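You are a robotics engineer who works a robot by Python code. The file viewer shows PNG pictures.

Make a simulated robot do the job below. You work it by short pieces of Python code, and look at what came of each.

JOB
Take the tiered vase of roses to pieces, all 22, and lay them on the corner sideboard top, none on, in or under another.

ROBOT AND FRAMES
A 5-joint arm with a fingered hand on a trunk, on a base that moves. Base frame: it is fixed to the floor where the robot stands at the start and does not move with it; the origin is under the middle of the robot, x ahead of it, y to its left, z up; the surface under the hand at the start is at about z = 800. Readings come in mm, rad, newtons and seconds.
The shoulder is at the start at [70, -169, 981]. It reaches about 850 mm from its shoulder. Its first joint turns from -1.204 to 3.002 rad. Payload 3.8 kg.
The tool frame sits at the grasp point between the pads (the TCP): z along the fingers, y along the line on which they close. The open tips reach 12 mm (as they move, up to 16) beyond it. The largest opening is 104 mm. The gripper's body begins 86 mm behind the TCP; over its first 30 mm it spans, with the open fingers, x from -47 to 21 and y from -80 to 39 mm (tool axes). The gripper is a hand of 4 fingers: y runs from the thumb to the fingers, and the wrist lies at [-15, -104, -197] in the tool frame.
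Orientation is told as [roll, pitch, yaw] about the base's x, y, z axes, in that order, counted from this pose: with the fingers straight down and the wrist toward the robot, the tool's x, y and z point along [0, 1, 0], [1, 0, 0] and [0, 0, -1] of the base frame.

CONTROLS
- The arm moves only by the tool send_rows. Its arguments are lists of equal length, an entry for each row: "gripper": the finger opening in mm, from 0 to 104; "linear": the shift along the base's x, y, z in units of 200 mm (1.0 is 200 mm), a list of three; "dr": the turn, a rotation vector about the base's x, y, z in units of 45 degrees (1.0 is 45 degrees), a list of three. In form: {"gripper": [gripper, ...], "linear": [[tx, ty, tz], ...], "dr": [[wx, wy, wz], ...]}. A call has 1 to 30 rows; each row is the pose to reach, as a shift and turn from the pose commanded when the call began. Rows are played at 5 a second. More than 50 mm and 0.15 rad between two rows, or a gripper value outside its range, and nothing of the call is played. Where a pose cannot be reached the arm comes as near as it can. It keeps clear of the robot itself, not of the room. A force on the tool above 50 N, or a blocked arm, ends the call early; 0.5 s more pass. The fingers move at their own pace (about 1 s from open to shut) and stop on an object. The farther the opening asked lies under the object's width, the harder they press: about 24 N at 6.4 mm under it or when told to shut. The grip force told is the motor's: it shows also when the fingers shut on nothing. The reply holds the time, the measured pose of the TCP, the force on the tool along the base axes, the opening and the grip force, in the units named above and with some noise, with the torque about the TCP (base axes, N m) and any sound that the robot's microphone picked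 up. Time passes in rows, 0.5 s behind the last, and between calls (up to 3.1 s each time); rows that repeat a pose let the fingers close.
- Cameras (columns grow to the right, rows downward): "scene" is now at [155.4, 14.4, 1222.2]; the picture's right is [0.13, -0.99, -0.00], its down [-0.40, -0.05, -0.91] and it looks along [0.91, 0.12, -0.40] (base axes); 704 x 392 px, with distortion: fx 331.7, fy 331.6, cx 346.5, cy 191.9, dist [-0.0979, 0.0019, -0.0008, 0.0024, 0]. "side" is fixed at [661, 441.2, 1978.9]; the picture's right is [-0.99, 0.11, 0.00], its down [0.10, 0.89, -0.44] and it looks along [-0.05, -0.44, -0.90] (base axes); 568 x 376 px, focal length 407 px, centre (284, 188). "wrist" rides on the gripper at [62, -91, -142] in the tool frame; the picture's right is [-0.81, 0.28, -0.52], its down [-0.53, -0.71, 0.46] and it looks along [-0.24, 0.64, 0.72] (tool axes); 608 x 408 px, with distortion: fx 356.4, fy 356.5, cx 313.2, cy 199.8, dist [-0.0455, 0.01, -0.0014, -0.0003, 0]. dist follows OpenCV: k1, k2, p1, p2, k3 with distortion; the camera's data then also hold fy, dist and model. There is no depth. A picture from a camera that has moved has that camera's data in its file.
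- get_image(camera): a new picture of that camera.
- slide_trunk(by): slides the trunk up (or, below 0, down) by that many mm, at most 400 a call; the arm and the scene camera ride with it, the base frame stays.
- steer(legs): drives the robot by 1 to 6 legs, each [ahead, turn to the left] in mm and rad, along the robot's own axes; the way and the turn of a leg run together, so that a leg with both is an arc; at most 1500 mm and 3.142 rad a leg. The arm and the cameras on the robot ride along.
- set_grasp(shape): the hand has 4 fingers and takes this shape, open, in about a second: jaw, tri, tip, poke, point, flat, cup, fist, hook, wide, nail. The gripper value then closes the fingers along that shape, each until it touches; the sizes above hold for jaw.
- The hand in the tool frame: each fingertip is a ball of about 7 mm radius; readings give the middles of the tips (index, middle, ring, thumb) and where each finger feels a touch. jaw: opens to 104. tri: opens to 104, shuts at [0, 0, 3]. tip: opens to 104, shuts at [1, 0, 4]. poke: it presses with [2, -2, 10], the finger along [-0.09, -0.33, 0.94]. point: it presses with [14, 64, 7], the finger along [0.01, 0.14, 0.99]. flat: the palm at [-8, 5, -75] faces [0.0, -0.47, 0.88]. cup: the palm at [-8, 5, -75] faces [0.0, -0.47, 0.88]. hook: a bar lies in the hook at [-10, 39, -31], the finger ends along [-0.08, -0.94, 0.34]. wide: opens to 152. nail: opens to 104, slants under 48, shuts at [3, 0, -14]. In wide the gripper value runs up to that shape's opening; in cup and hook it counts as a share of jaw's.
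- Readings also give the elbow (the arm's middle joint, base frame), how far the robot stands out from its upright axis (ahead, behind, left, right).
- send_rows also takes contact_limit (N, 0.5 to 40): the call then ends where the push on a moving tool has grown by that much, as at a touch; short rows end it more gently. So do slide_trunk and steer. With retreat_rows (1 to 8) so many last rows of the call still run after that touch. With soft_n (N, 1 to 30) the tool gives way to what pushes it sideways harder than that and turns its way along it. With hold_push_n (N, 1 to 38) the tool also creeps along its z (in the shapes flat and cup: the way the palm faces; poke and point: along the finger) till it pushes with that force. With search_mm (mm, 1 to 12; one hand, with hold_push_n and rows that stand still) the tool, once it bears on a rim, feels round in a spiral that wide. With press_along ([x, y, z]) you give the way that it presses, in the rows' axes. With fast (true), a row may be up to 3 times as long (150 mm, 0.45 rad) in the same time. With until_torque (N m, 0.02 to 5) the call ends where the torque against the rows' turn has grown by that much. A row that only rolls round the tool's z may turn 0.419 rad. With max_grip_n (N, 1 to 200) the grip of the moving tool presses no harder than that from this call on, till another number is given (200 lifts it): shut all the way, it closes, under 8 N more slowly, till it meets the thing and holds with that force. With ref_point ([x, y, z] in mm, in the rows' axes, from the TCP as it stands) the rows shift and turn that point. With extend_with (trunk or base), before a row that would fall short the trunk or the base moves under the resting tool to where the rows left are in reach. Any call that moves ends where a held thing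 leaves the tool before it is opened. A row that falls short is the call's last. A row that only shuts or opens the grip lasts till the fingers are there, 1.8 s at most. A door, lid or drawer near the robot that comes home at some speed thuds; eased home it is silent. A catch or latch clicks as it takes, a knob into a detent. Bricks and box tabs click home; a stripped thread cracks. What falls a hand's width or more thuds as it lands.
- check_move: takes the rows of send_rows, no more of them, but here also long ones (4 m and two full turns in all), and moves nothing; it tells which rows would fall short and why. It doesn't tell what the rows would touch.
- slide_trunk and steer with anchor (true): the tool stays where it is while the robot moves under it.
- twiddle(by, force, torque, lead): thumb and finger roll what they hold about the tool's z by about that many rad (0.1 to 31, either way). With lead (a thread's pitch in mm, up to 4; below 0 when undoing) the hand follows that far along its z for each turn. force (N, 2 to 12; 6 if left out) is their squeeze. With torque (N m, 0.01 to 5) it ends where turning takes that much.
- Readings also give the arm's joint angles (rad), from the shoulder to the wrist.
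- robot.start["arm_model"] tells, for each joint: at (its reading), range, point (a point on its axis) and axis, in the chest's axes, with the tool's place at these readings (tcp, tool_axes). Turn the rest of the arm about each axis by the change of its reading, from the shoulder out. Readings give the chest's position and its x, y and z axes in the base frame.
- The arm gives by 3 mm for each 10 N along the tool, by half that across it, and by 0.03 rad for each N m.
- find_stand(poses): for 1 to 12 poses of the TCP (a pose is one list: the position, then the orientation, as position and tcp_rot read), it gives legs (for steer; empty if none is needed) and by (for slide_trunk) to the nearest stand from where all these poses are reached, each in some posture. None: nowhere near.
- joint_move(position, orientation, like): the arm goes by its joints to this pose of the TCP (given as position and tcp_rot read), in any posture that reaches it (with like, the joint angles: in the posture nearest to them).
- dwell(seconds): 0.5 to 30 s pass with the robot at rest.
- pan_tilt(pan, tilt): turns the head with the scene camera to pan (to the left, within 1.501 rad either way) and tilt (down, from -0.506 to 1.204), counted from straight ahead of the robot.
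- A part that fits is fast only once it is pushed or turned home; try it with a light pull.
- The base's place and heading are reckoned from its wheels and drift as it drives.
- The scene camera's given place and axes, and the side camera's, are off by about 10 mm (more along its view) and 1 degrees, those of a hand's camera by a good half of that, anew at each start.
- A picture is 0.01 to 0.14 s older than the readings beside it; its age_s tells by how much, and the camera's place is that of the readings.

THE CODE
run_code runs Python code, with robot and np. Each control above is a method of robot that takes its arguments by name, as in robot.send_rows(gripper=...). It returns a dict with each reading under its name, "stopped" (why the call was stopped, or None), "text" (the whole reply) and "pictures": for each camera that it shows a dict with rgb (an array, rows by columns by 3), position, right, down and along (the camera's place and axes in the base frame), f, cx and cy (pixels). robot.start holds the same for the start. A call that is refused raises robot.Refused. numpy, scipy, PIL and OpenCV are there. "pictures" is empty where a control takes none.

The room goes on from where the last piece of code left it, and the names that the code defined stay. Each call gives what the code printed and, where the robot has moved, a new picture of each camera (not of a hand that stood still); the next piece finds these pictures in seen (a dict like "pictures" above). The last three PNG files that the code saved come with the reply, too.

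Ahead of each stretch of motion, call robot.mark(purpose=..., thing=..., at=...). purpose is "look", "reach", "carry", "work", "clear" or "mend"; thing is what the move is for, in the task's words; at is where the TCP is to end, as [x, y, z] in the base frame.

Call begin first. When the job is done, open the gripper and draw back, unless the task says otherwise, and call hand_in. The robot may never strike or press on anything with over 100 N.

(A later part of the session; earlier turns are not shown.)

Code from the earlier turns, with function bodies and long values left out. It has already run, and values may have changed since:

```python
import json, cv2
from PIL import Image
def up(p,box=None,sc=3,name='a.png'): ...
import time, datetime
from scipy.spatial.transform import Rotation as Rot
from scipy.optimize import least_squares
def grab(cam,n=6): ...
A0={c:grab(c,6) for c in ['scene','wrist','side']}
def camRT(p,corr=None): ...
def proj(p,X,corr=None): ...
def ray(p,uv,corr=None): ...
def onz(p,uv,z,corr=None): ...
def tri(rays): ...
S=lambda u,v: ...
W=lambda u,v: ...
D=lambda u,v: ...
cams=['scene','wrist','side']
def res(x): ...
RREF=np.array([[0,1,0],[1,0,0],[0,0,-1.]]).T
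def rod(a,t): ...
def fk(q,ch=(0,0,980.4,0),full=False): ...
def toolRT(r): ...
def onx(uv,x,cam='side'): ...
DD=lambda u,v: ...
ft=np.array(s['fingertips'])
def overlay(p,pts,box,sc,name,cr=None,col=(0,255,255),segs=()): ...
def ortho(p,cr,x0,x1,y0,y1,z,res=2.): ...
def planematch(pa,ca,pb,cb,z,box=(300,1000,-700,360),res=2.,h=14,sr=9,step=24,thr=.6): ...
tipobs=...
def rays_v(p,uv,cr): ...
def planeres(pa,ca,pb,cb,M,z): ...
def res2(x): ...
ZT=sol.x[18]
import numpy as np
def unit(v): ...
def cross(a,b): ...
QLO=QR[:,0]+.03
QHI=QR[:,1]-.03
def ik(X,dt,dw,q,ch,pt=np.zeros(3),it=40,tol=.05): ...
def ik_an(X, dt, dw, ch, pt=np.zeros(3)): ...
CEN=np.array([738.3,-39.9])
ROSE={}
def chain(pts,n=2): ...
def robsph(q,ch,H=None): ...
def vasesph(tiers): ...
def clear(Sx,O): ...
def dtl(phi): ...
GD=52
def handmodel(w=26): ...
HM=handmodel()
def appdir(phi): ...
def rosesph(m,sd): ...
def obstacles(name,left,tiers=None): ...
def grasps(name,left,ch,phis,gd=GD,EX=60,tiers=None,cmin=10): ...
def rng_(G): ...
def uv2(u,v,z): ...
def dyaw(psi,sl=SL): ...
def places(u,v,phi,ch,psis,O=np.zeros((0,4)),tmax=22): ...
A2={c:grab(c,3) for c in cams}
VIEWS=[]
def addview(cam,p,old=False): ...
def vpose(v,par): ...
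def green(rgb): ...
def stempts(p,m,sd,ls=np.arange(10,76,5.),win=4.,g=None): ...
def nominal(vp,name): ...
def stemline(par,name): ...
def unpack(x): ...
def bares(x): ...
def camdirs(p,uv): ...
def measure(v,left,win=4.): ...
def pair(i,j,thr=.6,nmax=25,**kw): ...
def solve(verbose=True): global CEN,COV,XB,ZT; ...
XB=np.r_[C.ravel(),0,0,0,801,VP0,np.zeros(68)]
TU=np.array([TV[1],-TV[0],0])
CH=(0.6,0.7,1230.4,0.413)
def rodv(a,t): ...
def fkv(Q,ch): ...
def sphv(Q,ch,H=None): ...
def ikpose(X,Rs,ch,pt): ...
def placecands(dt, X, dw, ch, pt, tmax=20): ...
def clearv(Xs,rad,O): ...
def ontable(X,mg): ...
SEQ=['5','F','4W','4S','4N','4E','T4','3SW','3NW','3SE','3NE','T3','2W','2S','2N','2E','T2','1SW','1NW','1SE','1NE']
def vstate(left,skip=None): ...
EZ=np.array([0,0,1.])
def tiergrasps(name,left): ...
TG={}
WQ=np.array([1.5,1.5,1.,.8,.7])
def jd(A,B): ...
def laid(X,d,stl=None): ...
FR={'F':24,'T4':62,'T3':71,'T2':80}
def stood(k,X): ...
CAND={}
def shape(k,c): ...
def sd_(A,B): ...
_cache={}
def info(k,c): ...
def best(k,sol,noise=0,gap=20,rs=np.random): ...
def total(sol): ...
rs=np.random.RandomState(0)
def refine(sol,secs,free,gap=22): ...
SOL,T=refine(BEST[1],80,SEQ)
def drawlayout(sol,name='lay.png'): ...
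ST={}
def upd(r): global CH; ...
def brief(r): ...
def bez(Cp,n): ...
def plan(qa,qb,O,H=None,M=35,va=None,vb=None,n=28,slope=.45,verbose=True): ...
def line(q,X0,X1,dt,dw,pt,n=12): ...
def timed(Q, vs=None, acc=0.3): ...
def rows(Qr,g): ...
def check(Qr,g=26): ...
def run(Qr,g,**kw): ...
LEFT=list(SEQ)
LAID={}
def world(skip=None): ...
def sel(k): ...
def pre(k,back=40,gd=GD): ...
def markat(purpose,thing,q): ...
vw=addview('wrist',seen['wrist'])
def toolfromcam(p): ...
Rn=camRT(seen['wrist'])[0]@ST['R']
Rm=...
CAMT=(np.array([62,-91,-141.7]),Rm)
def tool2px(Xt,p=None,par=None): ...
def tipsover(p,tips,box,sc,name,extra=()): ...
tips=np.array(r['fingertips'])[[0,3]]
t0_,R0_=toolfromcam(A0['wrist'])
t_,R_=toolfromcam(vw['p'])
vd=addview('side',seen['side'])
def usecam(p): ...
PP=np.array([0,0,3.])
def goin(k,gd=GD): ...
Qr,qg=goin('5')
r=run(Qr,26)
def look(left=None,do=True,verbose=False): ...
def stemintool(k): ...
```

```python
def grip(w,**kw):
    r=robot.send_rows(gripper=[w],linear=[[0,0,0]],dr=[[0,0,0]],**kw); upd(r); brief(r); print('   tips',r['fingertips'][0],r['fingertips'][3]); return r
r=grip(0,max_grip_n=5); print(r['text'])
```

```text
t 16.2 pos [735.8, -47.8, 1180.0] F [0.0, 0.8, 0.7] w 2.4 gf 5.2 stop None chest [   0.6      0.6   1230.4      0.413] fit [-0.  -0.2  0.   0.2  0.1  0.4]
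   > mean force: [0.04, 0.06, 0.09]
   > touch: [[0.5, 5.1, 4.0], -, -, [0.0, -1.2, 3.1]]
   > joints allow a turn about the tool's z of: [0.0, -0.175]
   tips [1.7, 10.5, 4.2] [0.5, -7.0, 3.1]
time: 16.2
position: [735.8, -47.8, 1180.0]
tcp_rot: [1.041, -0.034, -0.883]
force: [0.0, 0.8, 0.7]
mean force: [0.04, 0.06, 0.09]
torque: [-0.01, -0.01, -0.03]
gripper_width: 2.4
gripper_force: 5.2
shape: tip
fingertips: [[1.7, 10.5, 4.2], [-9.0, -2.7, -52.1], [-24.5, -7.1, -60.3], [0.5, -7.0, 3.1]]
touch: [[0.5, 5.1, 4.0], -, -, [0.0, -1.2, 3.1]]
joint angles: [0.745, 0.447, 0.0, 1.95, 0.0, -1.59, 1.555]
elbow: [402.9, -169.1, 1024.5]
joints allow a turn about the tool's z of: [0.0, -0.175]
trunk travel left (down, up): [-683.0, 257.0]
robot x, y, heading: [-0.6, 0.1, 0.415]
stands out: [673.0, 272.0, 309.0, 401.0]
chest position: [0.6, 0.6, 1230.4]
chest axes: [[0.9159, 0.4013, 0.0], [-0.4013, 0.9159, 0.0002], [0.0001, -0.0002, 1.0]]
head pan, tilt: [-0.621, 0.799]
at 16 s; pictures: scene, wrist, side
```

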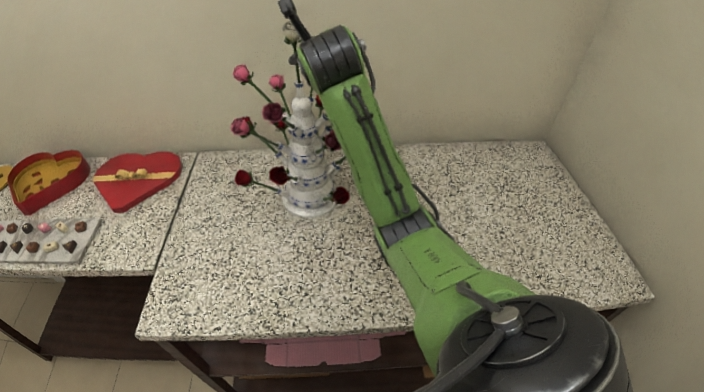

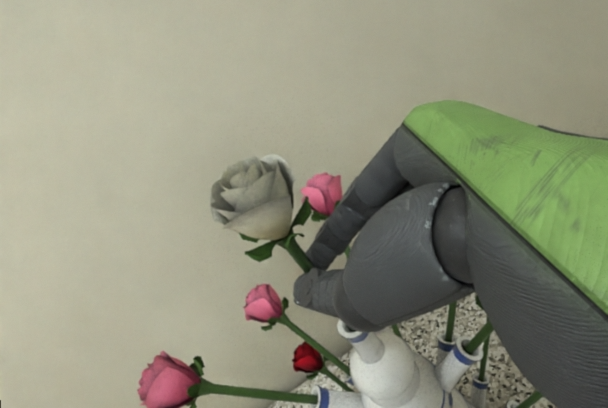

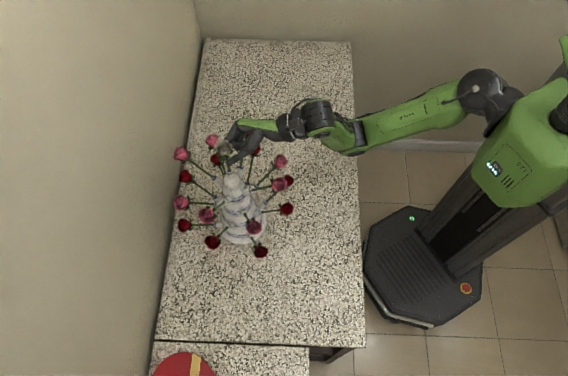

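```python
usecam(seen['wrist'])
def pull(k,L):
    m,sd=ROSE[k]; t,R=fk(ST['q'],CH); X=t+R@PP; dt=R.T@sd
    return line(ST['q'],X,X+sd*L,dt,sd,PP,15),dt
Qe,dt=pull('5',75)
Qr=timed(Qe,np.full(len(Qe),.25),acc=.1); print(len(Qr))
markat('carry','white rose',CAND['5']['Q'][SOL['5']])
r=run(Qr,0)
```

```text
9
t 18.5 pos [734.2, -45.7, 1253.3] F [0.7, 0.3, -0.1] w 2.2 gf 5.9 stop None chest [   0.8      0.6   1230.4      0.413] fit [-0.  -0.2 -0.   0.2  0.1  0.5]
   > touch: [[0.7, 5.3, 3.6], -, -, [0.1, -0.4, 3.0]]
   > joints allow a turn about the tool's z of: [0.0, 0.0]
at 18 s; pictures: scene, wrist, side
```

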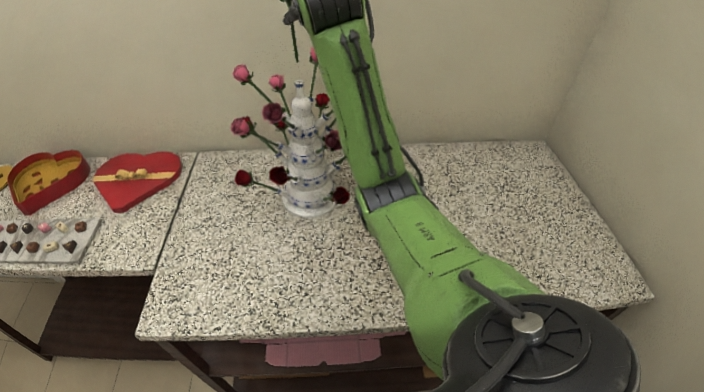

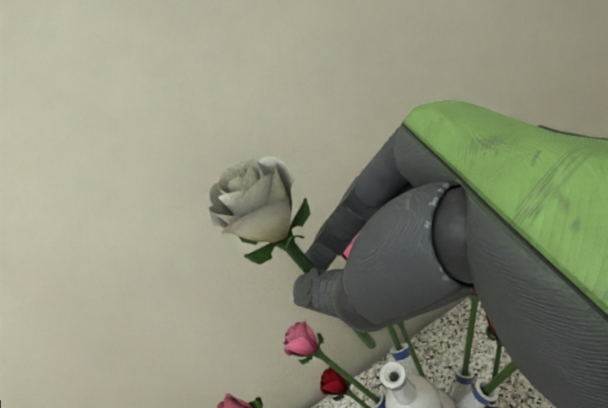

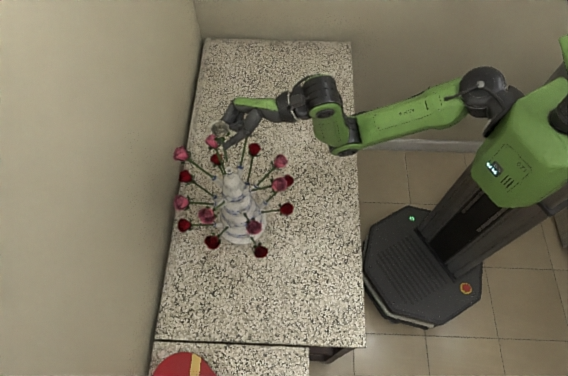

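```python
usecam(seen['wrist']); par=unpack(XB)
def vp(cam,p=None): return vpose(dict(cam=cam,p=p or seen[cam],old=cam=='side'),unpack(XB))
Xp=ST['t']+ST['R']@np.array([.3,1.9,3.5]); d=ST['R']@dt
pts=[Xp+d*l for l in range(-120,61,20)]
overlay(vp('scene'),pts,(250,0,350,130),8,'s.png'); overlay(vp('wrist'),pts,(180,130,460,408),3.5,'w.png'); overlay(vp('side'),pts,(195,100,275,210),8,'d.png')
```

```text
at 18 s; pictures: s.png, w.png, d.png
```

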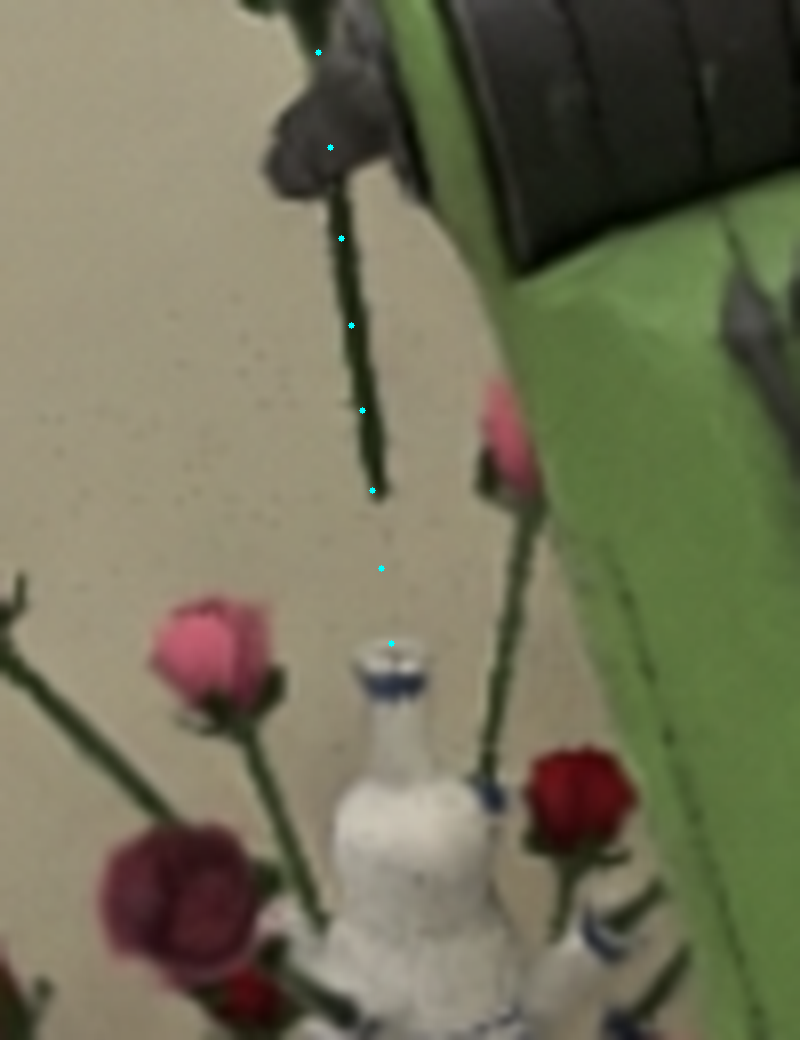

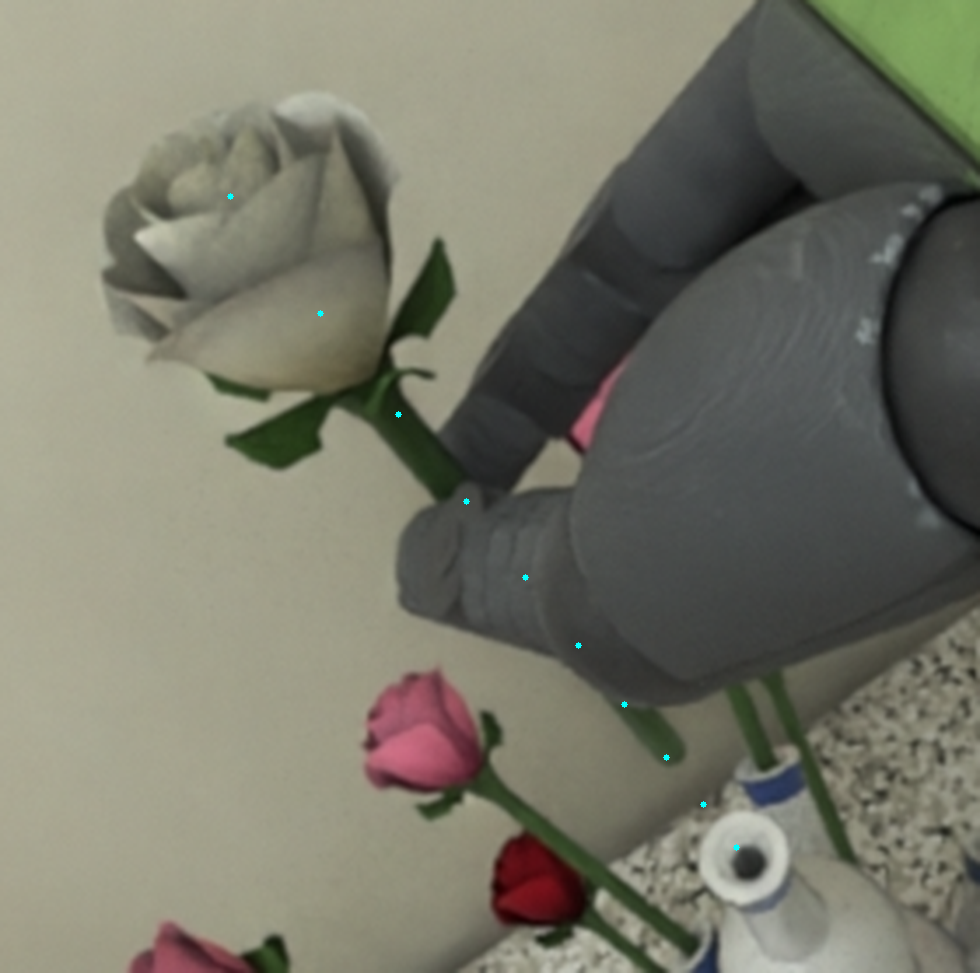

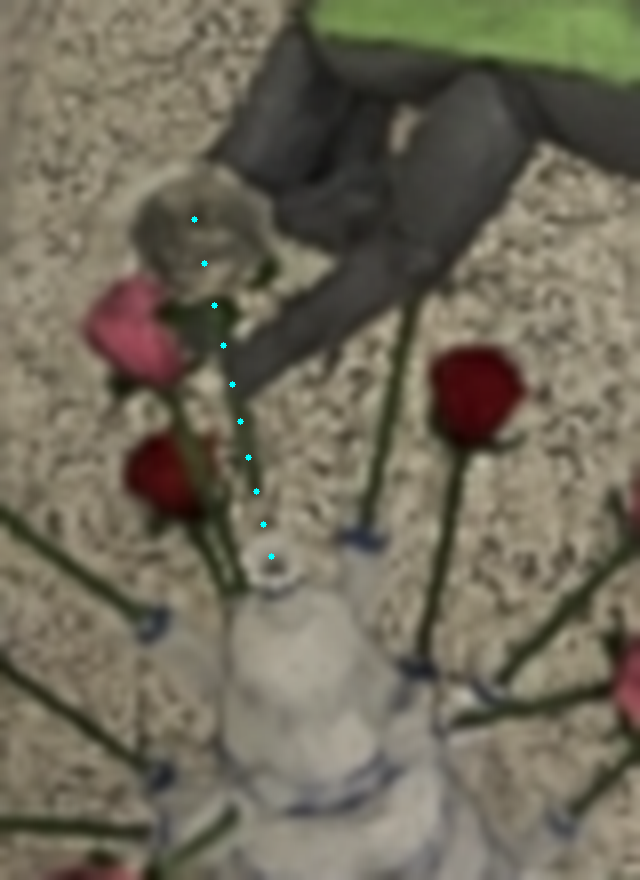

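```python
STL=86; SL=np.radians(6); PH_=13.
PP=np.array([.3,1.2,3.4])
def held(dt,w=6):
    return np.vstack([handmodel(w),[np.r_[PP+dt*54,18],np.r_[PP+dt*38,12]]+[np.r_[PP+dt*l,3] for l in np.linspace(-STL,-10,7)]])
def placeq(k,dt):
    C_=CAND[k]; c=SOL[k]; X=np.r_[C_['X'][c][:2],ZT+PH_]; d=dyaw(np.arctan2(C_['d'][c][1],C_['d'][c][0]),SL)
    q,e=ik(X,dt,d,C_['Q'][c],CH,PP,tol=.02); assert e<.3
    qu,e=ik(X+[0,0,15],dt,d,q,CH,PP,tol=.02)
    return q,qu,X,d
def speeds(Q,v0=None,v1=None,d0=20,d1=20):
    t,_,_=fkv(Q,CH); s=np.r_[0,np.cumsum(np.linalg.norm(np.diff(t,axis=0),axis=1))]; v=np.ones(len(Q))
    if v0: v=np.minimum(v,v0+np.maximum(s-d0,0)/50)
    if v1: v=np.minimum(v,v1+np.maximum(s[-1]-s-d1,0)/50)
    return v
LEFT.remove('5')
q,qu,X,d=placeq('5',dt)
Q,v=plan(ST['q'],q,world(),held(dt),va=Qe[-1]-Qe[-2],vb=q-qu)
Qr=timed(Q,speeds(Q,None,.2,d1=10)); print(len(Qr)); print(fkv(Qr,CH)[0].round(0)); print(check(Qr,0)); print(np.degrees(np.arcsin(fk(q,CH)[1][2,1])))
```

```text
plan: viol 2.3 min clear [ 33.   1. 125.] len 1.72/1.58
20
[[ 736.  -52. 1253.]
 [ 740.  -70. 1245.]
 [ 746.  -98. 1228.]
 [ 751. -133. 1203.]
 [ 753. -167. 1176.]
 [ 752. -201. 1149.]
 [ 748. -234. 1120.]
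 [ 741. -265. 1090.]
 [ 732. -294. 1059.]
 [ 720. -322. 1027.]
 [ 707. -348.  995.]
 [ 691. -374.  963.]
 [ 673. -400.  933.]
 [ 653. -426.  905.]
 [ 631. -453.  879.]
 [ 606. -480.  855.]
 [ 586. -501.  838.]
 [ 573. -513.  827.]
 [ 566. -519.  821.]
 [ 562. -521.  816.]]
every row is in reach
fingertips at the last pose, as now bent (base frame): [[562.0, -530.0, 813.0], [577.0, -511.0, 871.0], [564.0, -510.0, 884.0], [560.0, -514.0, 813.0]]
3.969201611529641
at 18 s; pictures: scene, wrist, side
```

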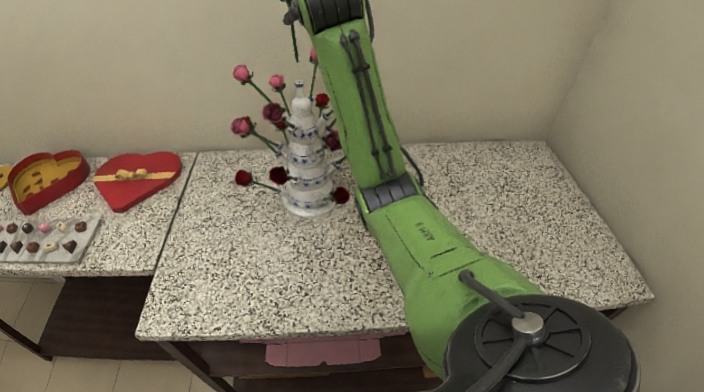

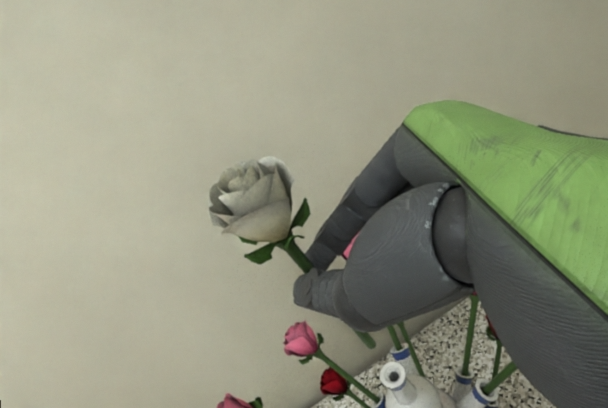

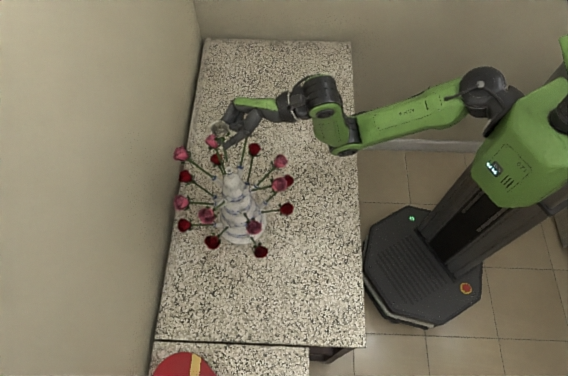

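```python
src='''
def plan(qa,qb,O,H=None,M=35,va=None,vb=None,n=28,slope=.45,ta=.1,tb=.2,verbose=True):
    H=HM if H is None else H
    Xe,rad=sphv(np.array([qa,qb]),CH,H); ce=np.stack(clearv(Xe,rad,O),-1); Mv=np.array([M,M+10,M+5]); sl=np.array([slope,.7,slope])
    base=qa+(qb-qa)*np.linspace(0,1,6)[:,None]
    def path(x):
        Cp=base.copy(); Cp[1:5]+=x.reshape(4,5); return bez(Cp,n),Cp
    def viol(Q):
        Xs,_=sphv(Q,CH,H); c=np.stack(clearv(Xs,rad,O),-1)
        mg=np.minimum(Mv,np.minimum(ce[0]-1+sl*np.linalg.norm(Xs-Xe[0],axis=2)[...,None],ce[1]-1+sl*np.linalg.norm(Xs-Xe[1],axis=2)[...,None]))
        return np.maximum(mg-c,0),c,Xs
    def f(x):
        Q,Cp=path(x); v,c,Xs=viol(Q); d=np.diff(Q,axis=0)*WQ; p=np.diff(Xs[:,0],axis=0)/300
        r=[d.ravel()*np.sqrt(n),p.ravel()*np.sqrt(n),np.diff(d,axis=0).ravel()*n**1.5*.06,np.diff(p,axis=0).ravel()*n**1.5*.06,np.sqrt((v**2).sum((1,2))+1e-6)*.12,
           30*np.maximum(QLO+.03-Q[1:-1],0).ravel(),30*np.maximum(Q[1:-1]-QHI+.03,0).ravel()]
        for vv,dd,tm in ((va,Cp[1]-Cp[0],ta),(vb,Cp[5]-Cp[4],tb)):
            if vv is not None:
                u=unit(vv*WQ); dd=dd*WQ; a=max(dd@u,tm); r.append(12*(dd-u*a))
        return np.concatenate(r)
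    bst=None
    for init in range(4):
        x0=np.zeros((4,5))
        if init:
            for k in range(4):
                t,R,P,A=fk(base[k+1],CH,True); J=np.cross(A,t-P).T
                x0[k]=np.linalg.pinv(J/WQ)@np.array([[0,0,150],[-120,0,80],[-60,0,280]][init-1])/WQ
        so=least_squares(f,x0.ravel(),max_nfev=30)
        if bst is None or so.cost<bst.cost: bst=so
        if viol(bez(path(bst.x)[1],60))[0].max()<4: break
    Q=bez(path(bst.x)[1],80); v,c,_=viol(Q)
    if verbose: print('plan: viol %.1f'%v.max(),'min clear',c.min((0,1)).round(0),'len %.2f/%.2f'%(jd(Q[1:],Q[:-1]).sum(),jd(qa,qb)))
    return Q,v.max()
'''
exec(src)
Q,v=plan(ST['q'],q,world(),held(dt),va=Qe[-1]-Qe[-2],vb=q-qu,M=40)
Qr=timed(Q,speeds(Q,None,.2,d1=10)); print(len(Qr)); print(fkv(Qr,CH)[0].round(0).tolist())
assert v<5 and 'every row' in check(Qr,0)
r=run(Qr,0); print(fk(q,CH)[0])
```

```text
plan: viol 3.5 min clear [ 35.   1. 122.] len 1.84/1.58
21
[[735.0, -50.0, 1257.0], [740.0, -67.0, 1251.0], [746.0, -95.0, 1236.0], [752.0, -130.0, 1215.0], [755.0, -166.0, 1193.0], [755.0, -202.0, 1170.0], [752.0, -237.0, 1146.0], [747.0, -270.0, 1120.0], [739.0, -301.0, 1092.0], [728.0, -329.0, 1062.0], [715.0, -355.0, 1030.0], [699.0, -378.0, 999.0], [681.0, -400.0, 967.0], [661.0, -423.0, 937.0], [638.0, -446.0, 909.0], [615.0, -470.0, 883.0], [591.0, -493.0, 860.0], [575.0, -510.0, 842.0], [566.0, -518.0, 829.0], [563.0, -521.0, 821.0], [562.0, -521.0, 816.0]]
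t 23.8 pos [561.6, -520.1, 816.5] F [-0.3, 0.0, 0.5] w 2.2 gf 4.1 stop None chest [   0.5     -1.2   1229.2      0.413] fit [-0.2  0.   0.1  0.1 -0.2  0.1]
   > touch: [[1.7, 4.5, 4.2], -, -, [-0.4, -1.3, 2.6]]
   > joints allow a turn about the tool's z of: [0.0, 0.0]
[ 561.8311 -522.9011  815.0854]
at 24 s; pictures: scene, wrist, side
```

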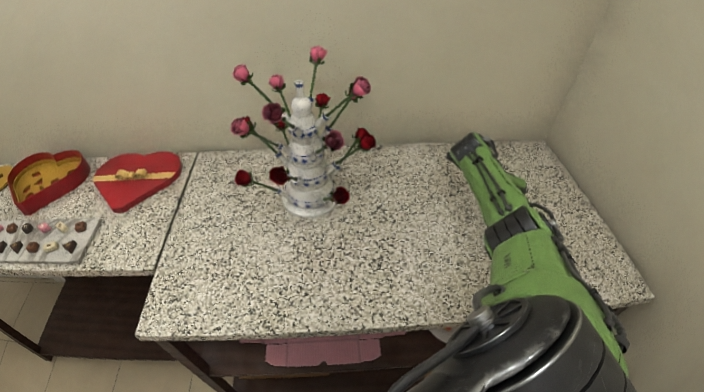

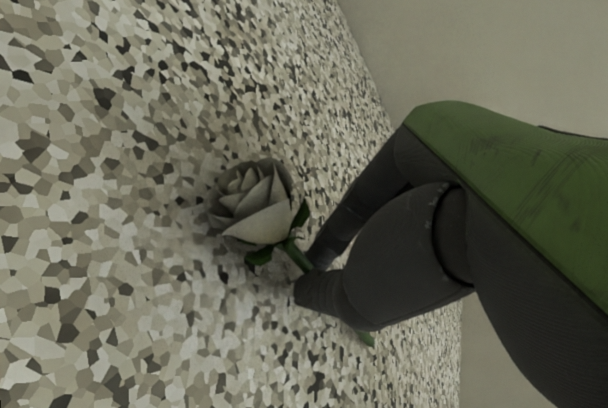

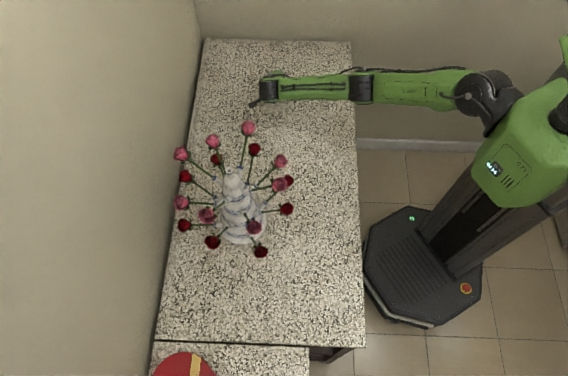

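```python
usecam(seen['wrist']); print(ST['t']+ST['R']@PP, ST['R']@dt)
v1=addview('scene',seen['scene']); print(measure(v1,[k for k in LEFT if k in ROSE],3)); print(pair(len(VIEWS)-1,2,thr=.55))
v2=addview('wrist',seen['wrist']); print(pair(len(VIEWS)-1,2,thr=.5,step=12),pair(len(VIEWS)-1,3,thr=.5,step=12),pair(len(VIEWS)-1,6,thr=.5,step=12))
solve()
before=seen['wrist']
markat('clear','white rose',q)
r=grip(20)
```

```text
[ 561.0994 -522.8561  814.2028] [0.9852 0.1336 0.1072]
{'4S': (7, 0.0), '4N': (11, 0.2), '4E': (14, 0.2), '3SW': (3, 0.1), '3NW': (5, -0.3), '3SE': (12, -0.1), '3NE': (9, -0.2), '2S': (7, -0.0), '2N': (9, 0.4), '2E': (3, -0.1), '1NW': (12, 0.1), '1SE': (7, 0.8), '1NE': (6, -0.1)}
(25, array([-0.1,  0. ]))
(4, array([-1.2,  2.4])) 0 (25, array([-0.7,  1.7]))
scene [ 11.8165  -0.0859 -15.4328   0.0017  -0.0105  -0.0008]
wrist [ 1.2482 -2.3323  4.8742 -0.0052  0.0041  0.0008]
side [ 3.6186 -0.2214 -2.7242 -0.0067  0.003   0.0048]
o [ 0.206   0.6095 -0.0082] z 800.4834628615644 v [ 738.9103  -47.1859   -0.0069   84.2829   72.0312   62.7788   54.4277  866.5005  930.2246  994.491  1059.4453 1127.7756    0.746     1.414 ] rms 0.4118462499992271 sd [0.3819 0.3756 0.3157 0.5436]
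t 25.3 pos [561.6, -520.3, 816.2] F [0.3, 0.4, 0.4] w 18.3 gf 0.1 stop None chest [   0.5     -1.2   1229.2      0.413] fit [-0.1  0.   0.   0.1 -0.1  0.1]
   > mean force: [-0.02, -0.01, -0.18]
   > joints allow a turn about the tool's z of: [0.0, 0.0]
   tips [0.8, 16.6, 3.9] [0.3, -18.2, 3.0]
at 25 s; pictures: scene, wrist, side
```

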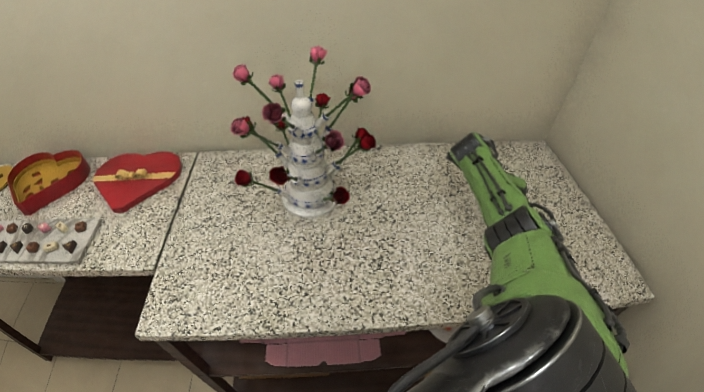

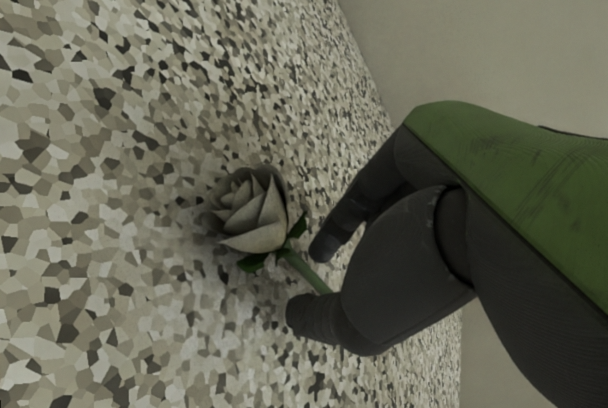

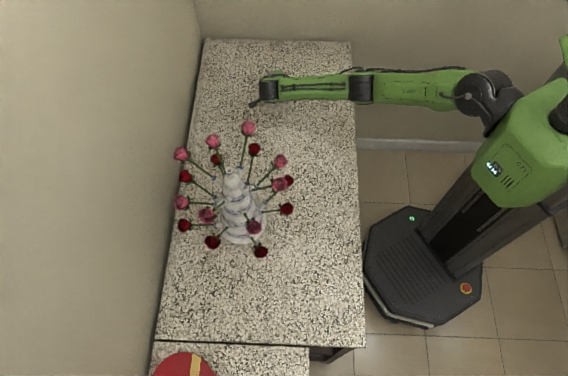

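```python
PH_=11.8
LAID['5']=laid(X,d)
def stood(k,X):
    c=np.r_[X[:2],ZT]
    if k=='F': return np.array([np.r_[c+[0,0,z],r] for z,r in ((10,26),(35,28),(65,25),(90,25))])
    r=FR[k]; return np.array([np.r_[c+[0,0,45],40]]+[np.r_[c+[(r-20)*np.cos(a),(r-20)*np.sin(a),z],20] for a in np.arange(0,6.28,.5236) for z in (15,45,68)])
_cache.clear()
def scratch(fixed,secs,gap):
    t0=time.time(); B=None; n=0
    while time.time()-t0<secs:
        sol=dict(fixed); free=[k for k in SEQ if k not in fixed]
        for k in [k for k in ('T2','T3','T4') if k in free]+[k for k in rs.permutation(free) if k[0]!='T']:
            c=best(k,sol,.3,gap=gap,rs=rs)
            if c is None: break
            sol[k]=c
        if len(sol)==len(SEQ):
            n+=1; T=total(sol)
            if B is None or T<B[0]: B=(T,dict(sol))
    print(n,B and B[0]); return B
B=scratch({'5':SOL['5']},45,28)
SOL2,T=refine(B[1],100,SEQ[1:],gap=28); print(T); drawlayout(SOL2)
for k in SEQ:
    C_=CAND[k];c=SOL2[k];g=C_['G'][C_['gi'][c]]; print(k,g['phi'],g['q'].round(2),C_['Q'][c].round(2),C_['X'][c].round(0),round(jd(g['qe'],C_['Q'][c]),2),round(np.degrees(np.arcsin(fk(C_['Q'][c],CH)[1][2,1]))))
```

```text
12 62.91270245494857
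60.76699783572886
5 -30 [ 0.74  0.45  1.95 -1.59  1.56] [ 0.46  0.9   0.72 -1.58  1.13] [ 561. -523.  814.] 1.57 2
F -80 [ 1.03  0.35  1.48 -1.89  0.57] [-0.1   0.46  2.36 -1.74  1.08] [491. -97. 868.] 1.96 0
4W -45 [ 0.25  0.51  2.22 -1.01  0.96] [-0.12  0.84  1.76 -1.86  0.81] [ 493. -375.  814.] 1.23 -4
4S -40 [-0.    1.07  1.6   0.24  2.54] [ 0.31  1.    0.49 -1.6   1.26] [ 424. -623.  814.] 2.27 13
4N 5 [ 0.7   0.28  1.68 -1.24  1.26] [ 0.11 -0.02  2.07 -1.82  0.47] [454.  56. 814.] 1.47 -19
4E 170 [ 0.9   0.34  1.42 -1.34 -1.12] [ 0.82 -0.2   0.84 -1.11 -0.75] [652. 253. 814.] 1.06 -7
T4 (np.int64(13), -13) [ 0.87  0.31  1.46 -1.7  -0.06] [ 0.59  0.79  0.82 -1.31  0.85] [ 692. -432.  830.] 1.28 0
3SW -50 [-0.15  1.09  1.82  0.12  1.67] [-0.1   0.91  1.54 -1.79  0.85] [ 496. -452.  814.] 2.19 0
3NW -20 [ 0.42  0.25  1.92 -1.08  0.83] [-0.26  0.64  2.24 -1.88  1.04] [ 442. -216.  814.] 1.54 -4
3SE -180 [ 0.48  0.54  1.75 -1.07 -0.38] [ 0.48 -0.12  1.48 -1.42 -0.37] [591. 156. 814.] 1.09 -6
3NE 160 [ 0.75  0.22  1.38 -1.03 -1.71] [ 0.11  0.52  1.88 -1.83  0.35] [ 536. -200.  814.] 2.21 -15
T3 (np.int64(340), 9) [ 0.72  0.34  1.47 -1.6   0.67] [ 0.15  0.15  1.98 -1.48  0.5 ] [560.  19. 830.] 1.05 0
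2W -40 [-0.01  0.47  2.02 -0.52  0.94] [-0.14  0.91  1.67 -1.27  0.63] [ 599. -377.  814.] 1.04 4
2S -40 [-0.05  0.83  1.4   0.35  2.38] [ 0.05  1.06  0.69 -1.    1.01] [ 521. -683.  814.] 1.77 15
2N 0 [ 0.6   0.23  1.46 -1.01  1.2 ] [ 0.38 -0.23  1.63 -1.62 -0.31] [504. 185. 814.] 1.41 -12
2E 170 [ 0.74  0.34  1.24 -1.   -1.06] [ 0.68 -0.11  1.12 -1.26 -0.68] [655. 176. 814.] 0.88 -9
T2 (np.int64(13), -13) [ 0.67  0.29  1.36 -1.4   0.01] [ 0.49  0.6   1.23 -1.35  0.55] [ 719. -259.  830.] 0.67 0
1SW -45 [-0.17  0.71  1.53  0.4   1.48] [-0.29  0.82  2.03 -1.92  0.82] [ 438. -337.  814.] 2.04 -7
1NW -25 [ 0.33  0.17  1.7  -0.9   0.67] [ 0.31  0.45  1.65 -1.72  0.28] [ 602. -165.  814.] 0.79 -14
1SE -165 [ 0.6   0.46  1.33 -1.17 -0.27] [ 0.75  0.06  0.86 -0.76  0.29] [769. 128. 814.] 0.97 11
1NE 0 [ 0.8   0.29  0.93 -0.92  1.62] [ 0.5   0.95  0.53 -1.28  1.69] [ 596. -589.  814.] 1.34 8
at 25 s; pictures: lay.png
```

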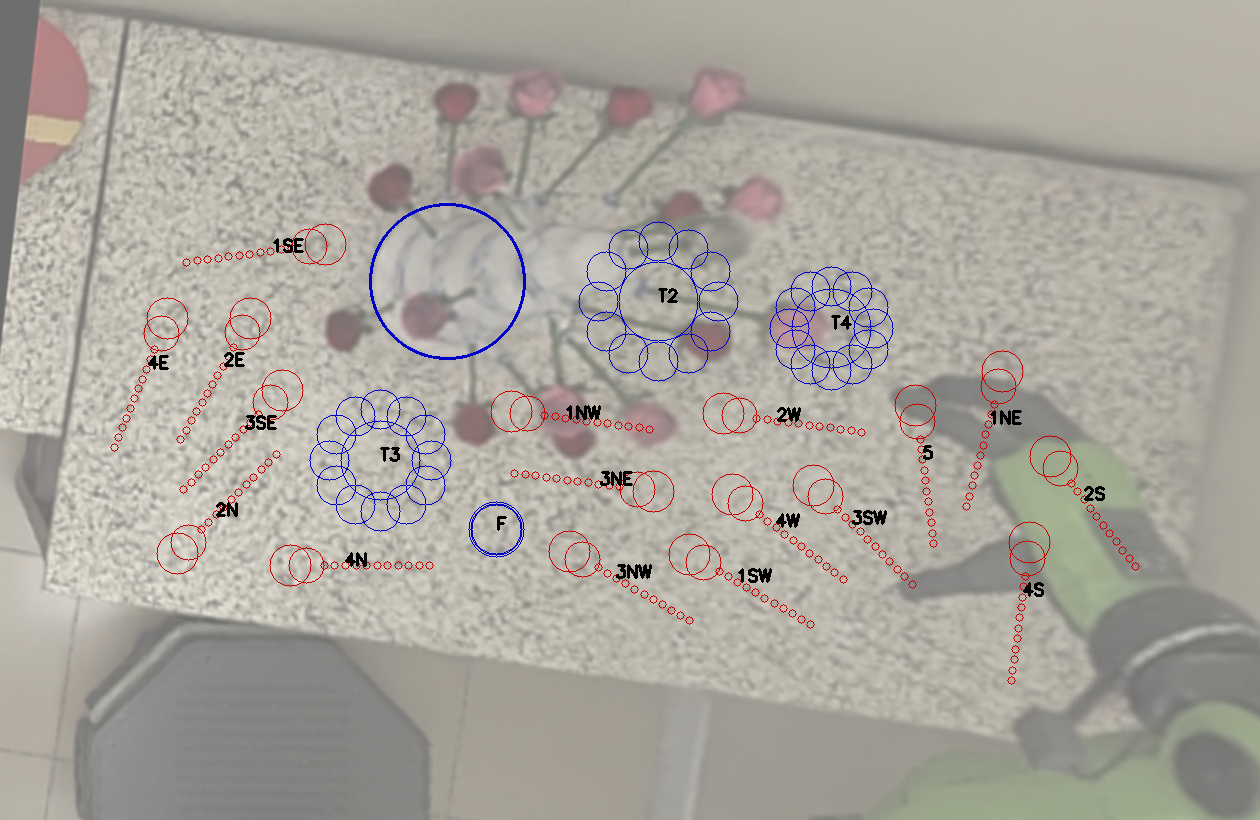

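```python
for k,umin in (('F',720),('T3',660),('T4',660),('T2',660)):
    CAND[k]['pen']=np.maximum(umin-CAND[k]['X']@TU,0)*.03
B=scratch({'5':SOL['5']},50,24)
SOL2,T=refine(B[1],130,SEQ[1:],gap=24); print(T); drawlayout(SOL2)
for k in SEQ:
    C_=CAND[k];c=SOL2[k];g=C_['G'][C_['gi'][c]]; print(k,g['phi'],g['q'].round(2),C_['Q'][c].round(2),C_['X'][c].round(0),round(jd(g['qe'],C_['Q'][c]),2),round(np.degrees(np.arcsin(fk(C_['Q'][c],CH)[1][2,1]))))
```

```text
49 64.49765685710074
62.81209037462427
5 -30 [ 0.74  0.45  1.95 -1.59  1.56] [ 0.46  0.9   0.72 -1.58  1.13] [ 561. -523.  814.] 1.57 2
F -80 [ 1.03  0.35  1.48 -1.89  0.57] [ 0.93  0.69  0.5  -0.99  0.95] [ 806. -348.  868.] 1.35 0
4W -40 [ 0.2   0.55  2.2  -0.89  1.08] [-0.15  0.84  1.83 -1.84  0.92] [ 495. -361.  814.] 1.17 0
4S -40 [-0.    1.07  1.6   0.24  2.54] [ 0.17  0.84  1.31 -1.64  0.75] [ 575. -434.  814.] 2.3 -2
4N 0 [ 0.76  0.27  1.65 -1.33  1.19] [ 0.2  -0.03  1.95 -1.77  0.17] [486.  66. 814.] 1.45 -16
4E 170 [ 0.9   0.34  1.42 -1.34 -1.12] [ 0.77 -0.23  0.91 -1.09 -0.74] [639. 270. 814.] 1.11 -4
T4 (np.int64(13), -13) [ 0.87  0.31  1.46 -1.7  -0.06] [ 0.73  0.81  0.57 -1.08  0.65] [ 713. -460.  830.] 1.38 0
3SW -50 [-0.15  1.09  1.82  0.12  1.67] [-0.16  0.92  1.63 -1.75  0.81] [ 499. -437.  814.] 2.15 -1
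3NW -25 [ 0.48  0.24  1.91 -1.21  0.73] [ 0.03  0.54  1.99 -1.89  0.66] [ 506. -195.  814.] 1.14 -11
3SE -180 [ 0.48  0.54  1.75 -1.07 -0.38] [-0.02  0.26  2.19 -1.81  0.45] [465. -67. 814.] 1.46 -12
3NE 0 [ 0.85  0.32  1.29 -1.33  1.62] [ 0.59  0.92  0.48 -1.1   1.47] [ 646. -566.  814.] 1.3 6
T3 (np.int64(340), 9) [ 0.72  0.34  1.47 -1.6   0.67] [ 0.28  0.07  1.8  -1.42  0.36] [592.  65. 830.] 0.88 0
2W -40 [-0.01  0.47  2.02 -0.52  0.94] [-0.21  0.8   1.95 -1.24  0.32] [ 571. -266.  814.] 0.89 0
2S -40 [-0.05  0.83  1.4   0.35  2.38] [ 0.22  0.96  0.75 -1.71  1.26] [ 461. -583.  814.] 2.17 13
2N -10 [ 0.7   0.22  1.39 -1.19  1.07] [ 0.61 -0.16  1.26 -1.46 -0.49] [596. 185. 814.] 1.24 -12
2E 170 [ 0.74  0.34  1.24 -1.   -1.06] [ 0.65 -0.11  1.13 -1.1  -0.56] [672. 189. 814.] 0.92 0
T2 (np.int64(13), -13) [ 0.67  0.29  1.36 -1.4   0.01] [ 0.41  0.64  1.32 -1.45  0.71] [ 690. -280.  830.] 0.82 0
1SW -45 [-0.17  0.71  1.53  0.4   1.48] [ 0.01  1.05  0.8  -0.93  0.82] [ 555. -658.  814.] 1.58 11
1NW -45 [ 0.58  0.12  1.55 -1.36  0.21] [ 0.01  0.39  1.95 -1.22 -0.52] [ 594. -118.  814.] 1.35 -8
1SE -175 [ 0.36  0.53  1.49 -0.78 -0.29] [ 0.7   0.49  0.78 -0.72  0.48] [ 824. -199.  814.] 0.95 14
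1NE -5 [ 0.85  0.28  0.87 -0.98  1.55] [ 0.9   0.14  0.54 -0.53  0.11] [821.  74. 814.] 1.07 16
at 25 s; pictures: lay.png
```

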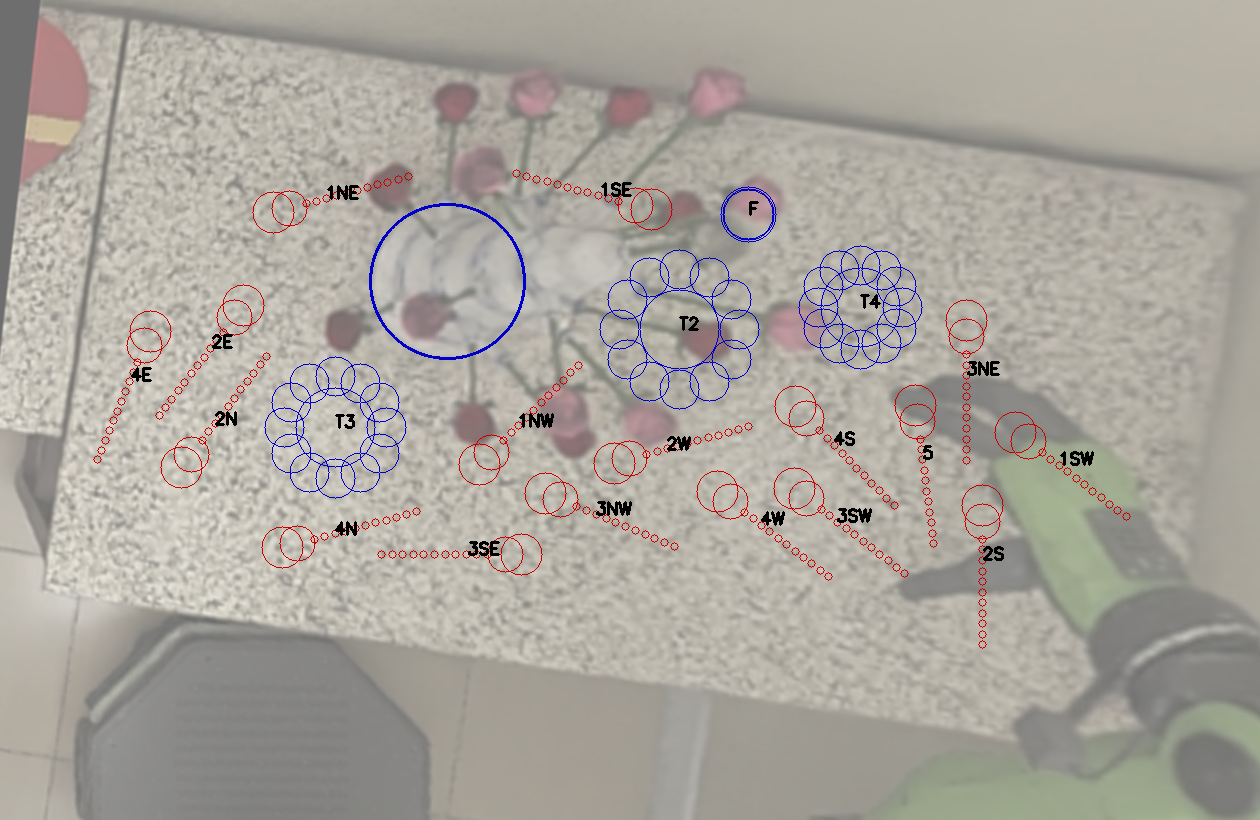

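```python
SOL=SOL2
def updir(q,dt):
    t,R=fk(q,CH); X=t+R@PP; qu,e=ik(X+[0,0,15],dt,R@dt,q,CH,PP,tol=.02); return qu-q
usecam(seen['wrist'])
dtF=dtl(-80); XF=np.r_[CEN,1111]
qg,e=ik(XF,dtF,EZ,TG['F'][1]['q'],CH,PP,tol=.02); qa,e2=ik(XF+[0,0,42],dtF,EZ,qg,CH,PP,tol=.02); print(e,e2,qg,qa)
Q,v=plan(ST['q'],qa,world(),handmodel(32),va=updir(ST['q'],dt),vb=qg-qa,ta=.15,tb=.1,M=40)
Qr=timed(Q,speeds(Q,.35,None,d0=10)); print(len(Qr)); print(fkv(Qr,CH)[0].round(0).tolist())
c=check(Qr,26); print(c)
assert v<6 and 'every row' in c
markat('reach','top piece of the vase',qg)
r=run(Qr,np.interp(np.arange(len(Qr)),[3,10],[20,34])); print(fk(qa,CH)[0])
```

```text
0.009644863158734165 0.00792644603501668 [ 1.0347  0.3454  1.4831 -1.8984  0.5688] [ 1.1393  0.3432  1.4392 -1.9483  0.5149]
plan: viol 1.7 min clear [ 11.   4. 125.] len 2.01/1.61
19
[[562.0, -521.0, 824.0], [562.0, -517.0, 843.0], [569.0, -503.0, 872.0], [586.0, -480.0, 904.0], [609.0, -455.0, 932.0], [633.0, -431.0, 959.0], [659.0, -406.0, 985.0], [684.0, -381.0, 1010.0], [706.0, -353.0, 1036.0], [727.0, -324.0, 1061.0], [743.0, -292.0, 1086.0], [756.0, -257.0, 1110.0], [764.0, -220.0, 1132.0], [767.0, -181.0, 1151.0], [765.0, -140.0, 1166.0], [756.0, -98.0, 1174.0], [746.0, -67.0, 1172.0], [739.0, -50.0, 1163.0], [737.0, -48.0, 1156.0]]
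every row is in reach
fingertips at the last pose, as now bent (base frame): [[754.0, -51.0, 1151.0], [729.0, -61.0, 1203.0], [721.0, -77.0, 1206.0], [721.0, -41.0, 1152.0]]
t 29.4 pos [738.7, -48.7, 1154.3] F [0.1, -0.5, 0.7] w 31.2 gf 0.1 stop None chest [   0.5     -1.1   1229.2      0.413] fit [ 0.  0.  0. -0.  0. -0.]
   > joints allow a turn about the tool's z of: [0.0, 0.0]
[ 737.4894  -47.5925 1156.2917]
at 29 s; pictures: scene, wrist, side
```

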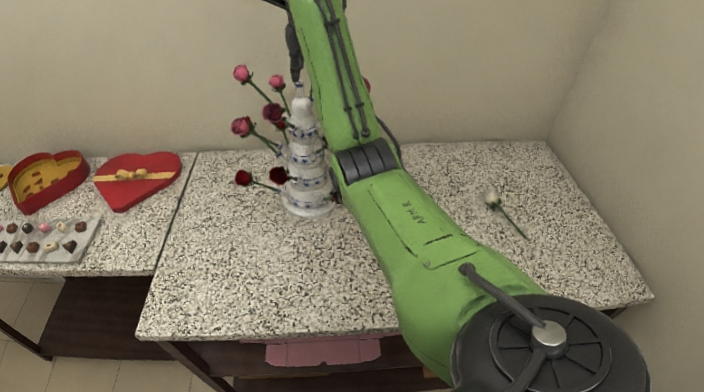

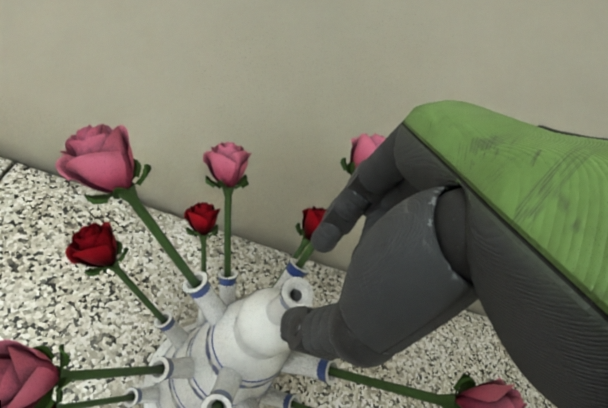

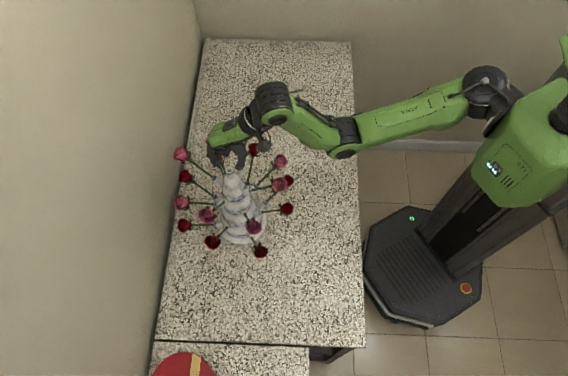

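```python
v=look(verbose=True); print(ST['t'])
def ring(c,r,n=24): return [np.array(c)+[r*np.cos(a),r*np.sin(a),0] for a in np.linspace(0,2*np.pi,n+1)]
def rings(L): 
    o=[]
    for c,r_ in L:
        p=ring(c,r_); o+=list(zip(p[:-1],p[1:]))
    return o
overlay(vp('wrist'),[np.r_[CEN,1127.7]],(170,240,360,408),5,'w.png',segs=rings([(np.r_[CEN,1127.7],8.5),(np.r_[CEN,1078],20),(np.r_[CEN,1050],21),(np.r_[CEN,1020],32)]))
```

```text
wrist offsets {'4S': (10, 0.3), '4N': (14, -0.6), '3NW': (14, -0.3), '3NE': (14, -0.7), '2N': (14, -0.8), '1NE': (8, -0.8)}
scene [ 12.1819  -0.2316 -15.4916   0.002   -0.0102  -0.0006]
wrist [ 1.8072 -2.2418  5.0178 -0.0049  0.0051  0.0008]
side [ 3.2453 -0.3904 -2.1981 -0.0068  0.0025  0.0053]
o [ 0.0848  0.7309 -0.0081] z 800.7064377214291 v [ 738.6066  -47.2197   -0.0061   84.272    71.9802   62.7715   54.3845  866.5211  930.3201  994.524  1059.4981 1127.8114    0.7457    1.4097] rms 0.4104804892419669 sd [0.3551 0.3448 0.3035 0.533 ]
[ 738.794   -47.1134 1155.4537]
at 29 s; pictures: w.png
```

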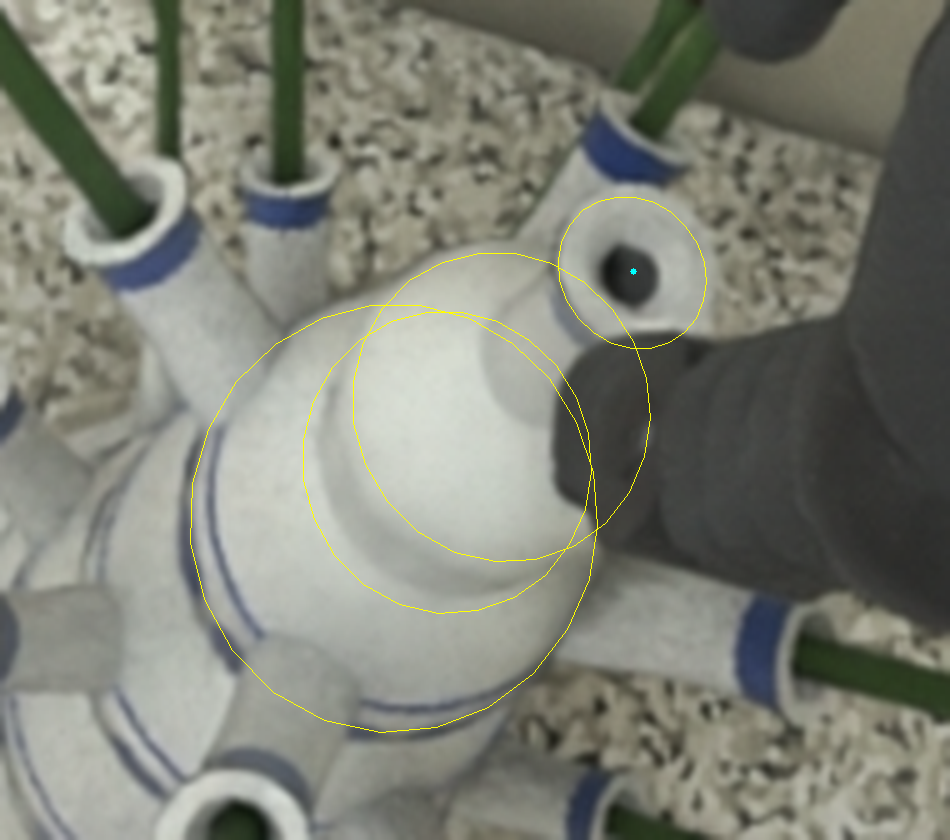

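```python
XF=np.r_[CEN,1110]; PF=np.array([.4,.5,3.4])
qg,e=ik(XF,dtF,EZ,qg,CH,PF,tol=.02)
Qr=timed(line(ST['q'],ST['t']+ST['R']@PF,XF,dtF,EZ,PF),np.full(12,.3),acc=.12); print(fkv(Qr,CH)[0].round(1).tolist())
Qr=np.vstack([Qr,Qr[-1:],Qr[-1:]])
r=run(Qr,[34]*(len(Qr)-1)+[0],max_grip_n=7); print(r['fingertips'])
```

```text
[[738.7, -47.2, 1152.5], [738.5, -47.3, 1145.4], [738.3, -47.6, 1134.4], [738.0, -47.8, 1123.3], [737.9, -47.9, 1116.2], [737.8, -48.0, 1113.3]]
t 33.1 pos [737.1, -48.4, 1112.8] F [0.5, 0.3, 0.2] w 8.6 gf 7.1 stop None chest [   0.6     -1.    1229.2      0.413] fit [ 0.   0.2  0.  -0.4 -0.  -0.3]
   > mean force: [0.48, -0.19, 0.03]
   > touch: [[0.8, 8.3, 5.5], -, -, [-0.4, -8.3, 3.3]]
   > joints allow a turn about the tool's z of: [0.0, 0.0]
[[1.1, 11.8, 3.7], [-10.3, -3.3, -55.3], [-25.4, -5.6, -64.6], [-0.4, -14.2, 3.7]]
at 33 s; pictures: scene, wrist, side
```

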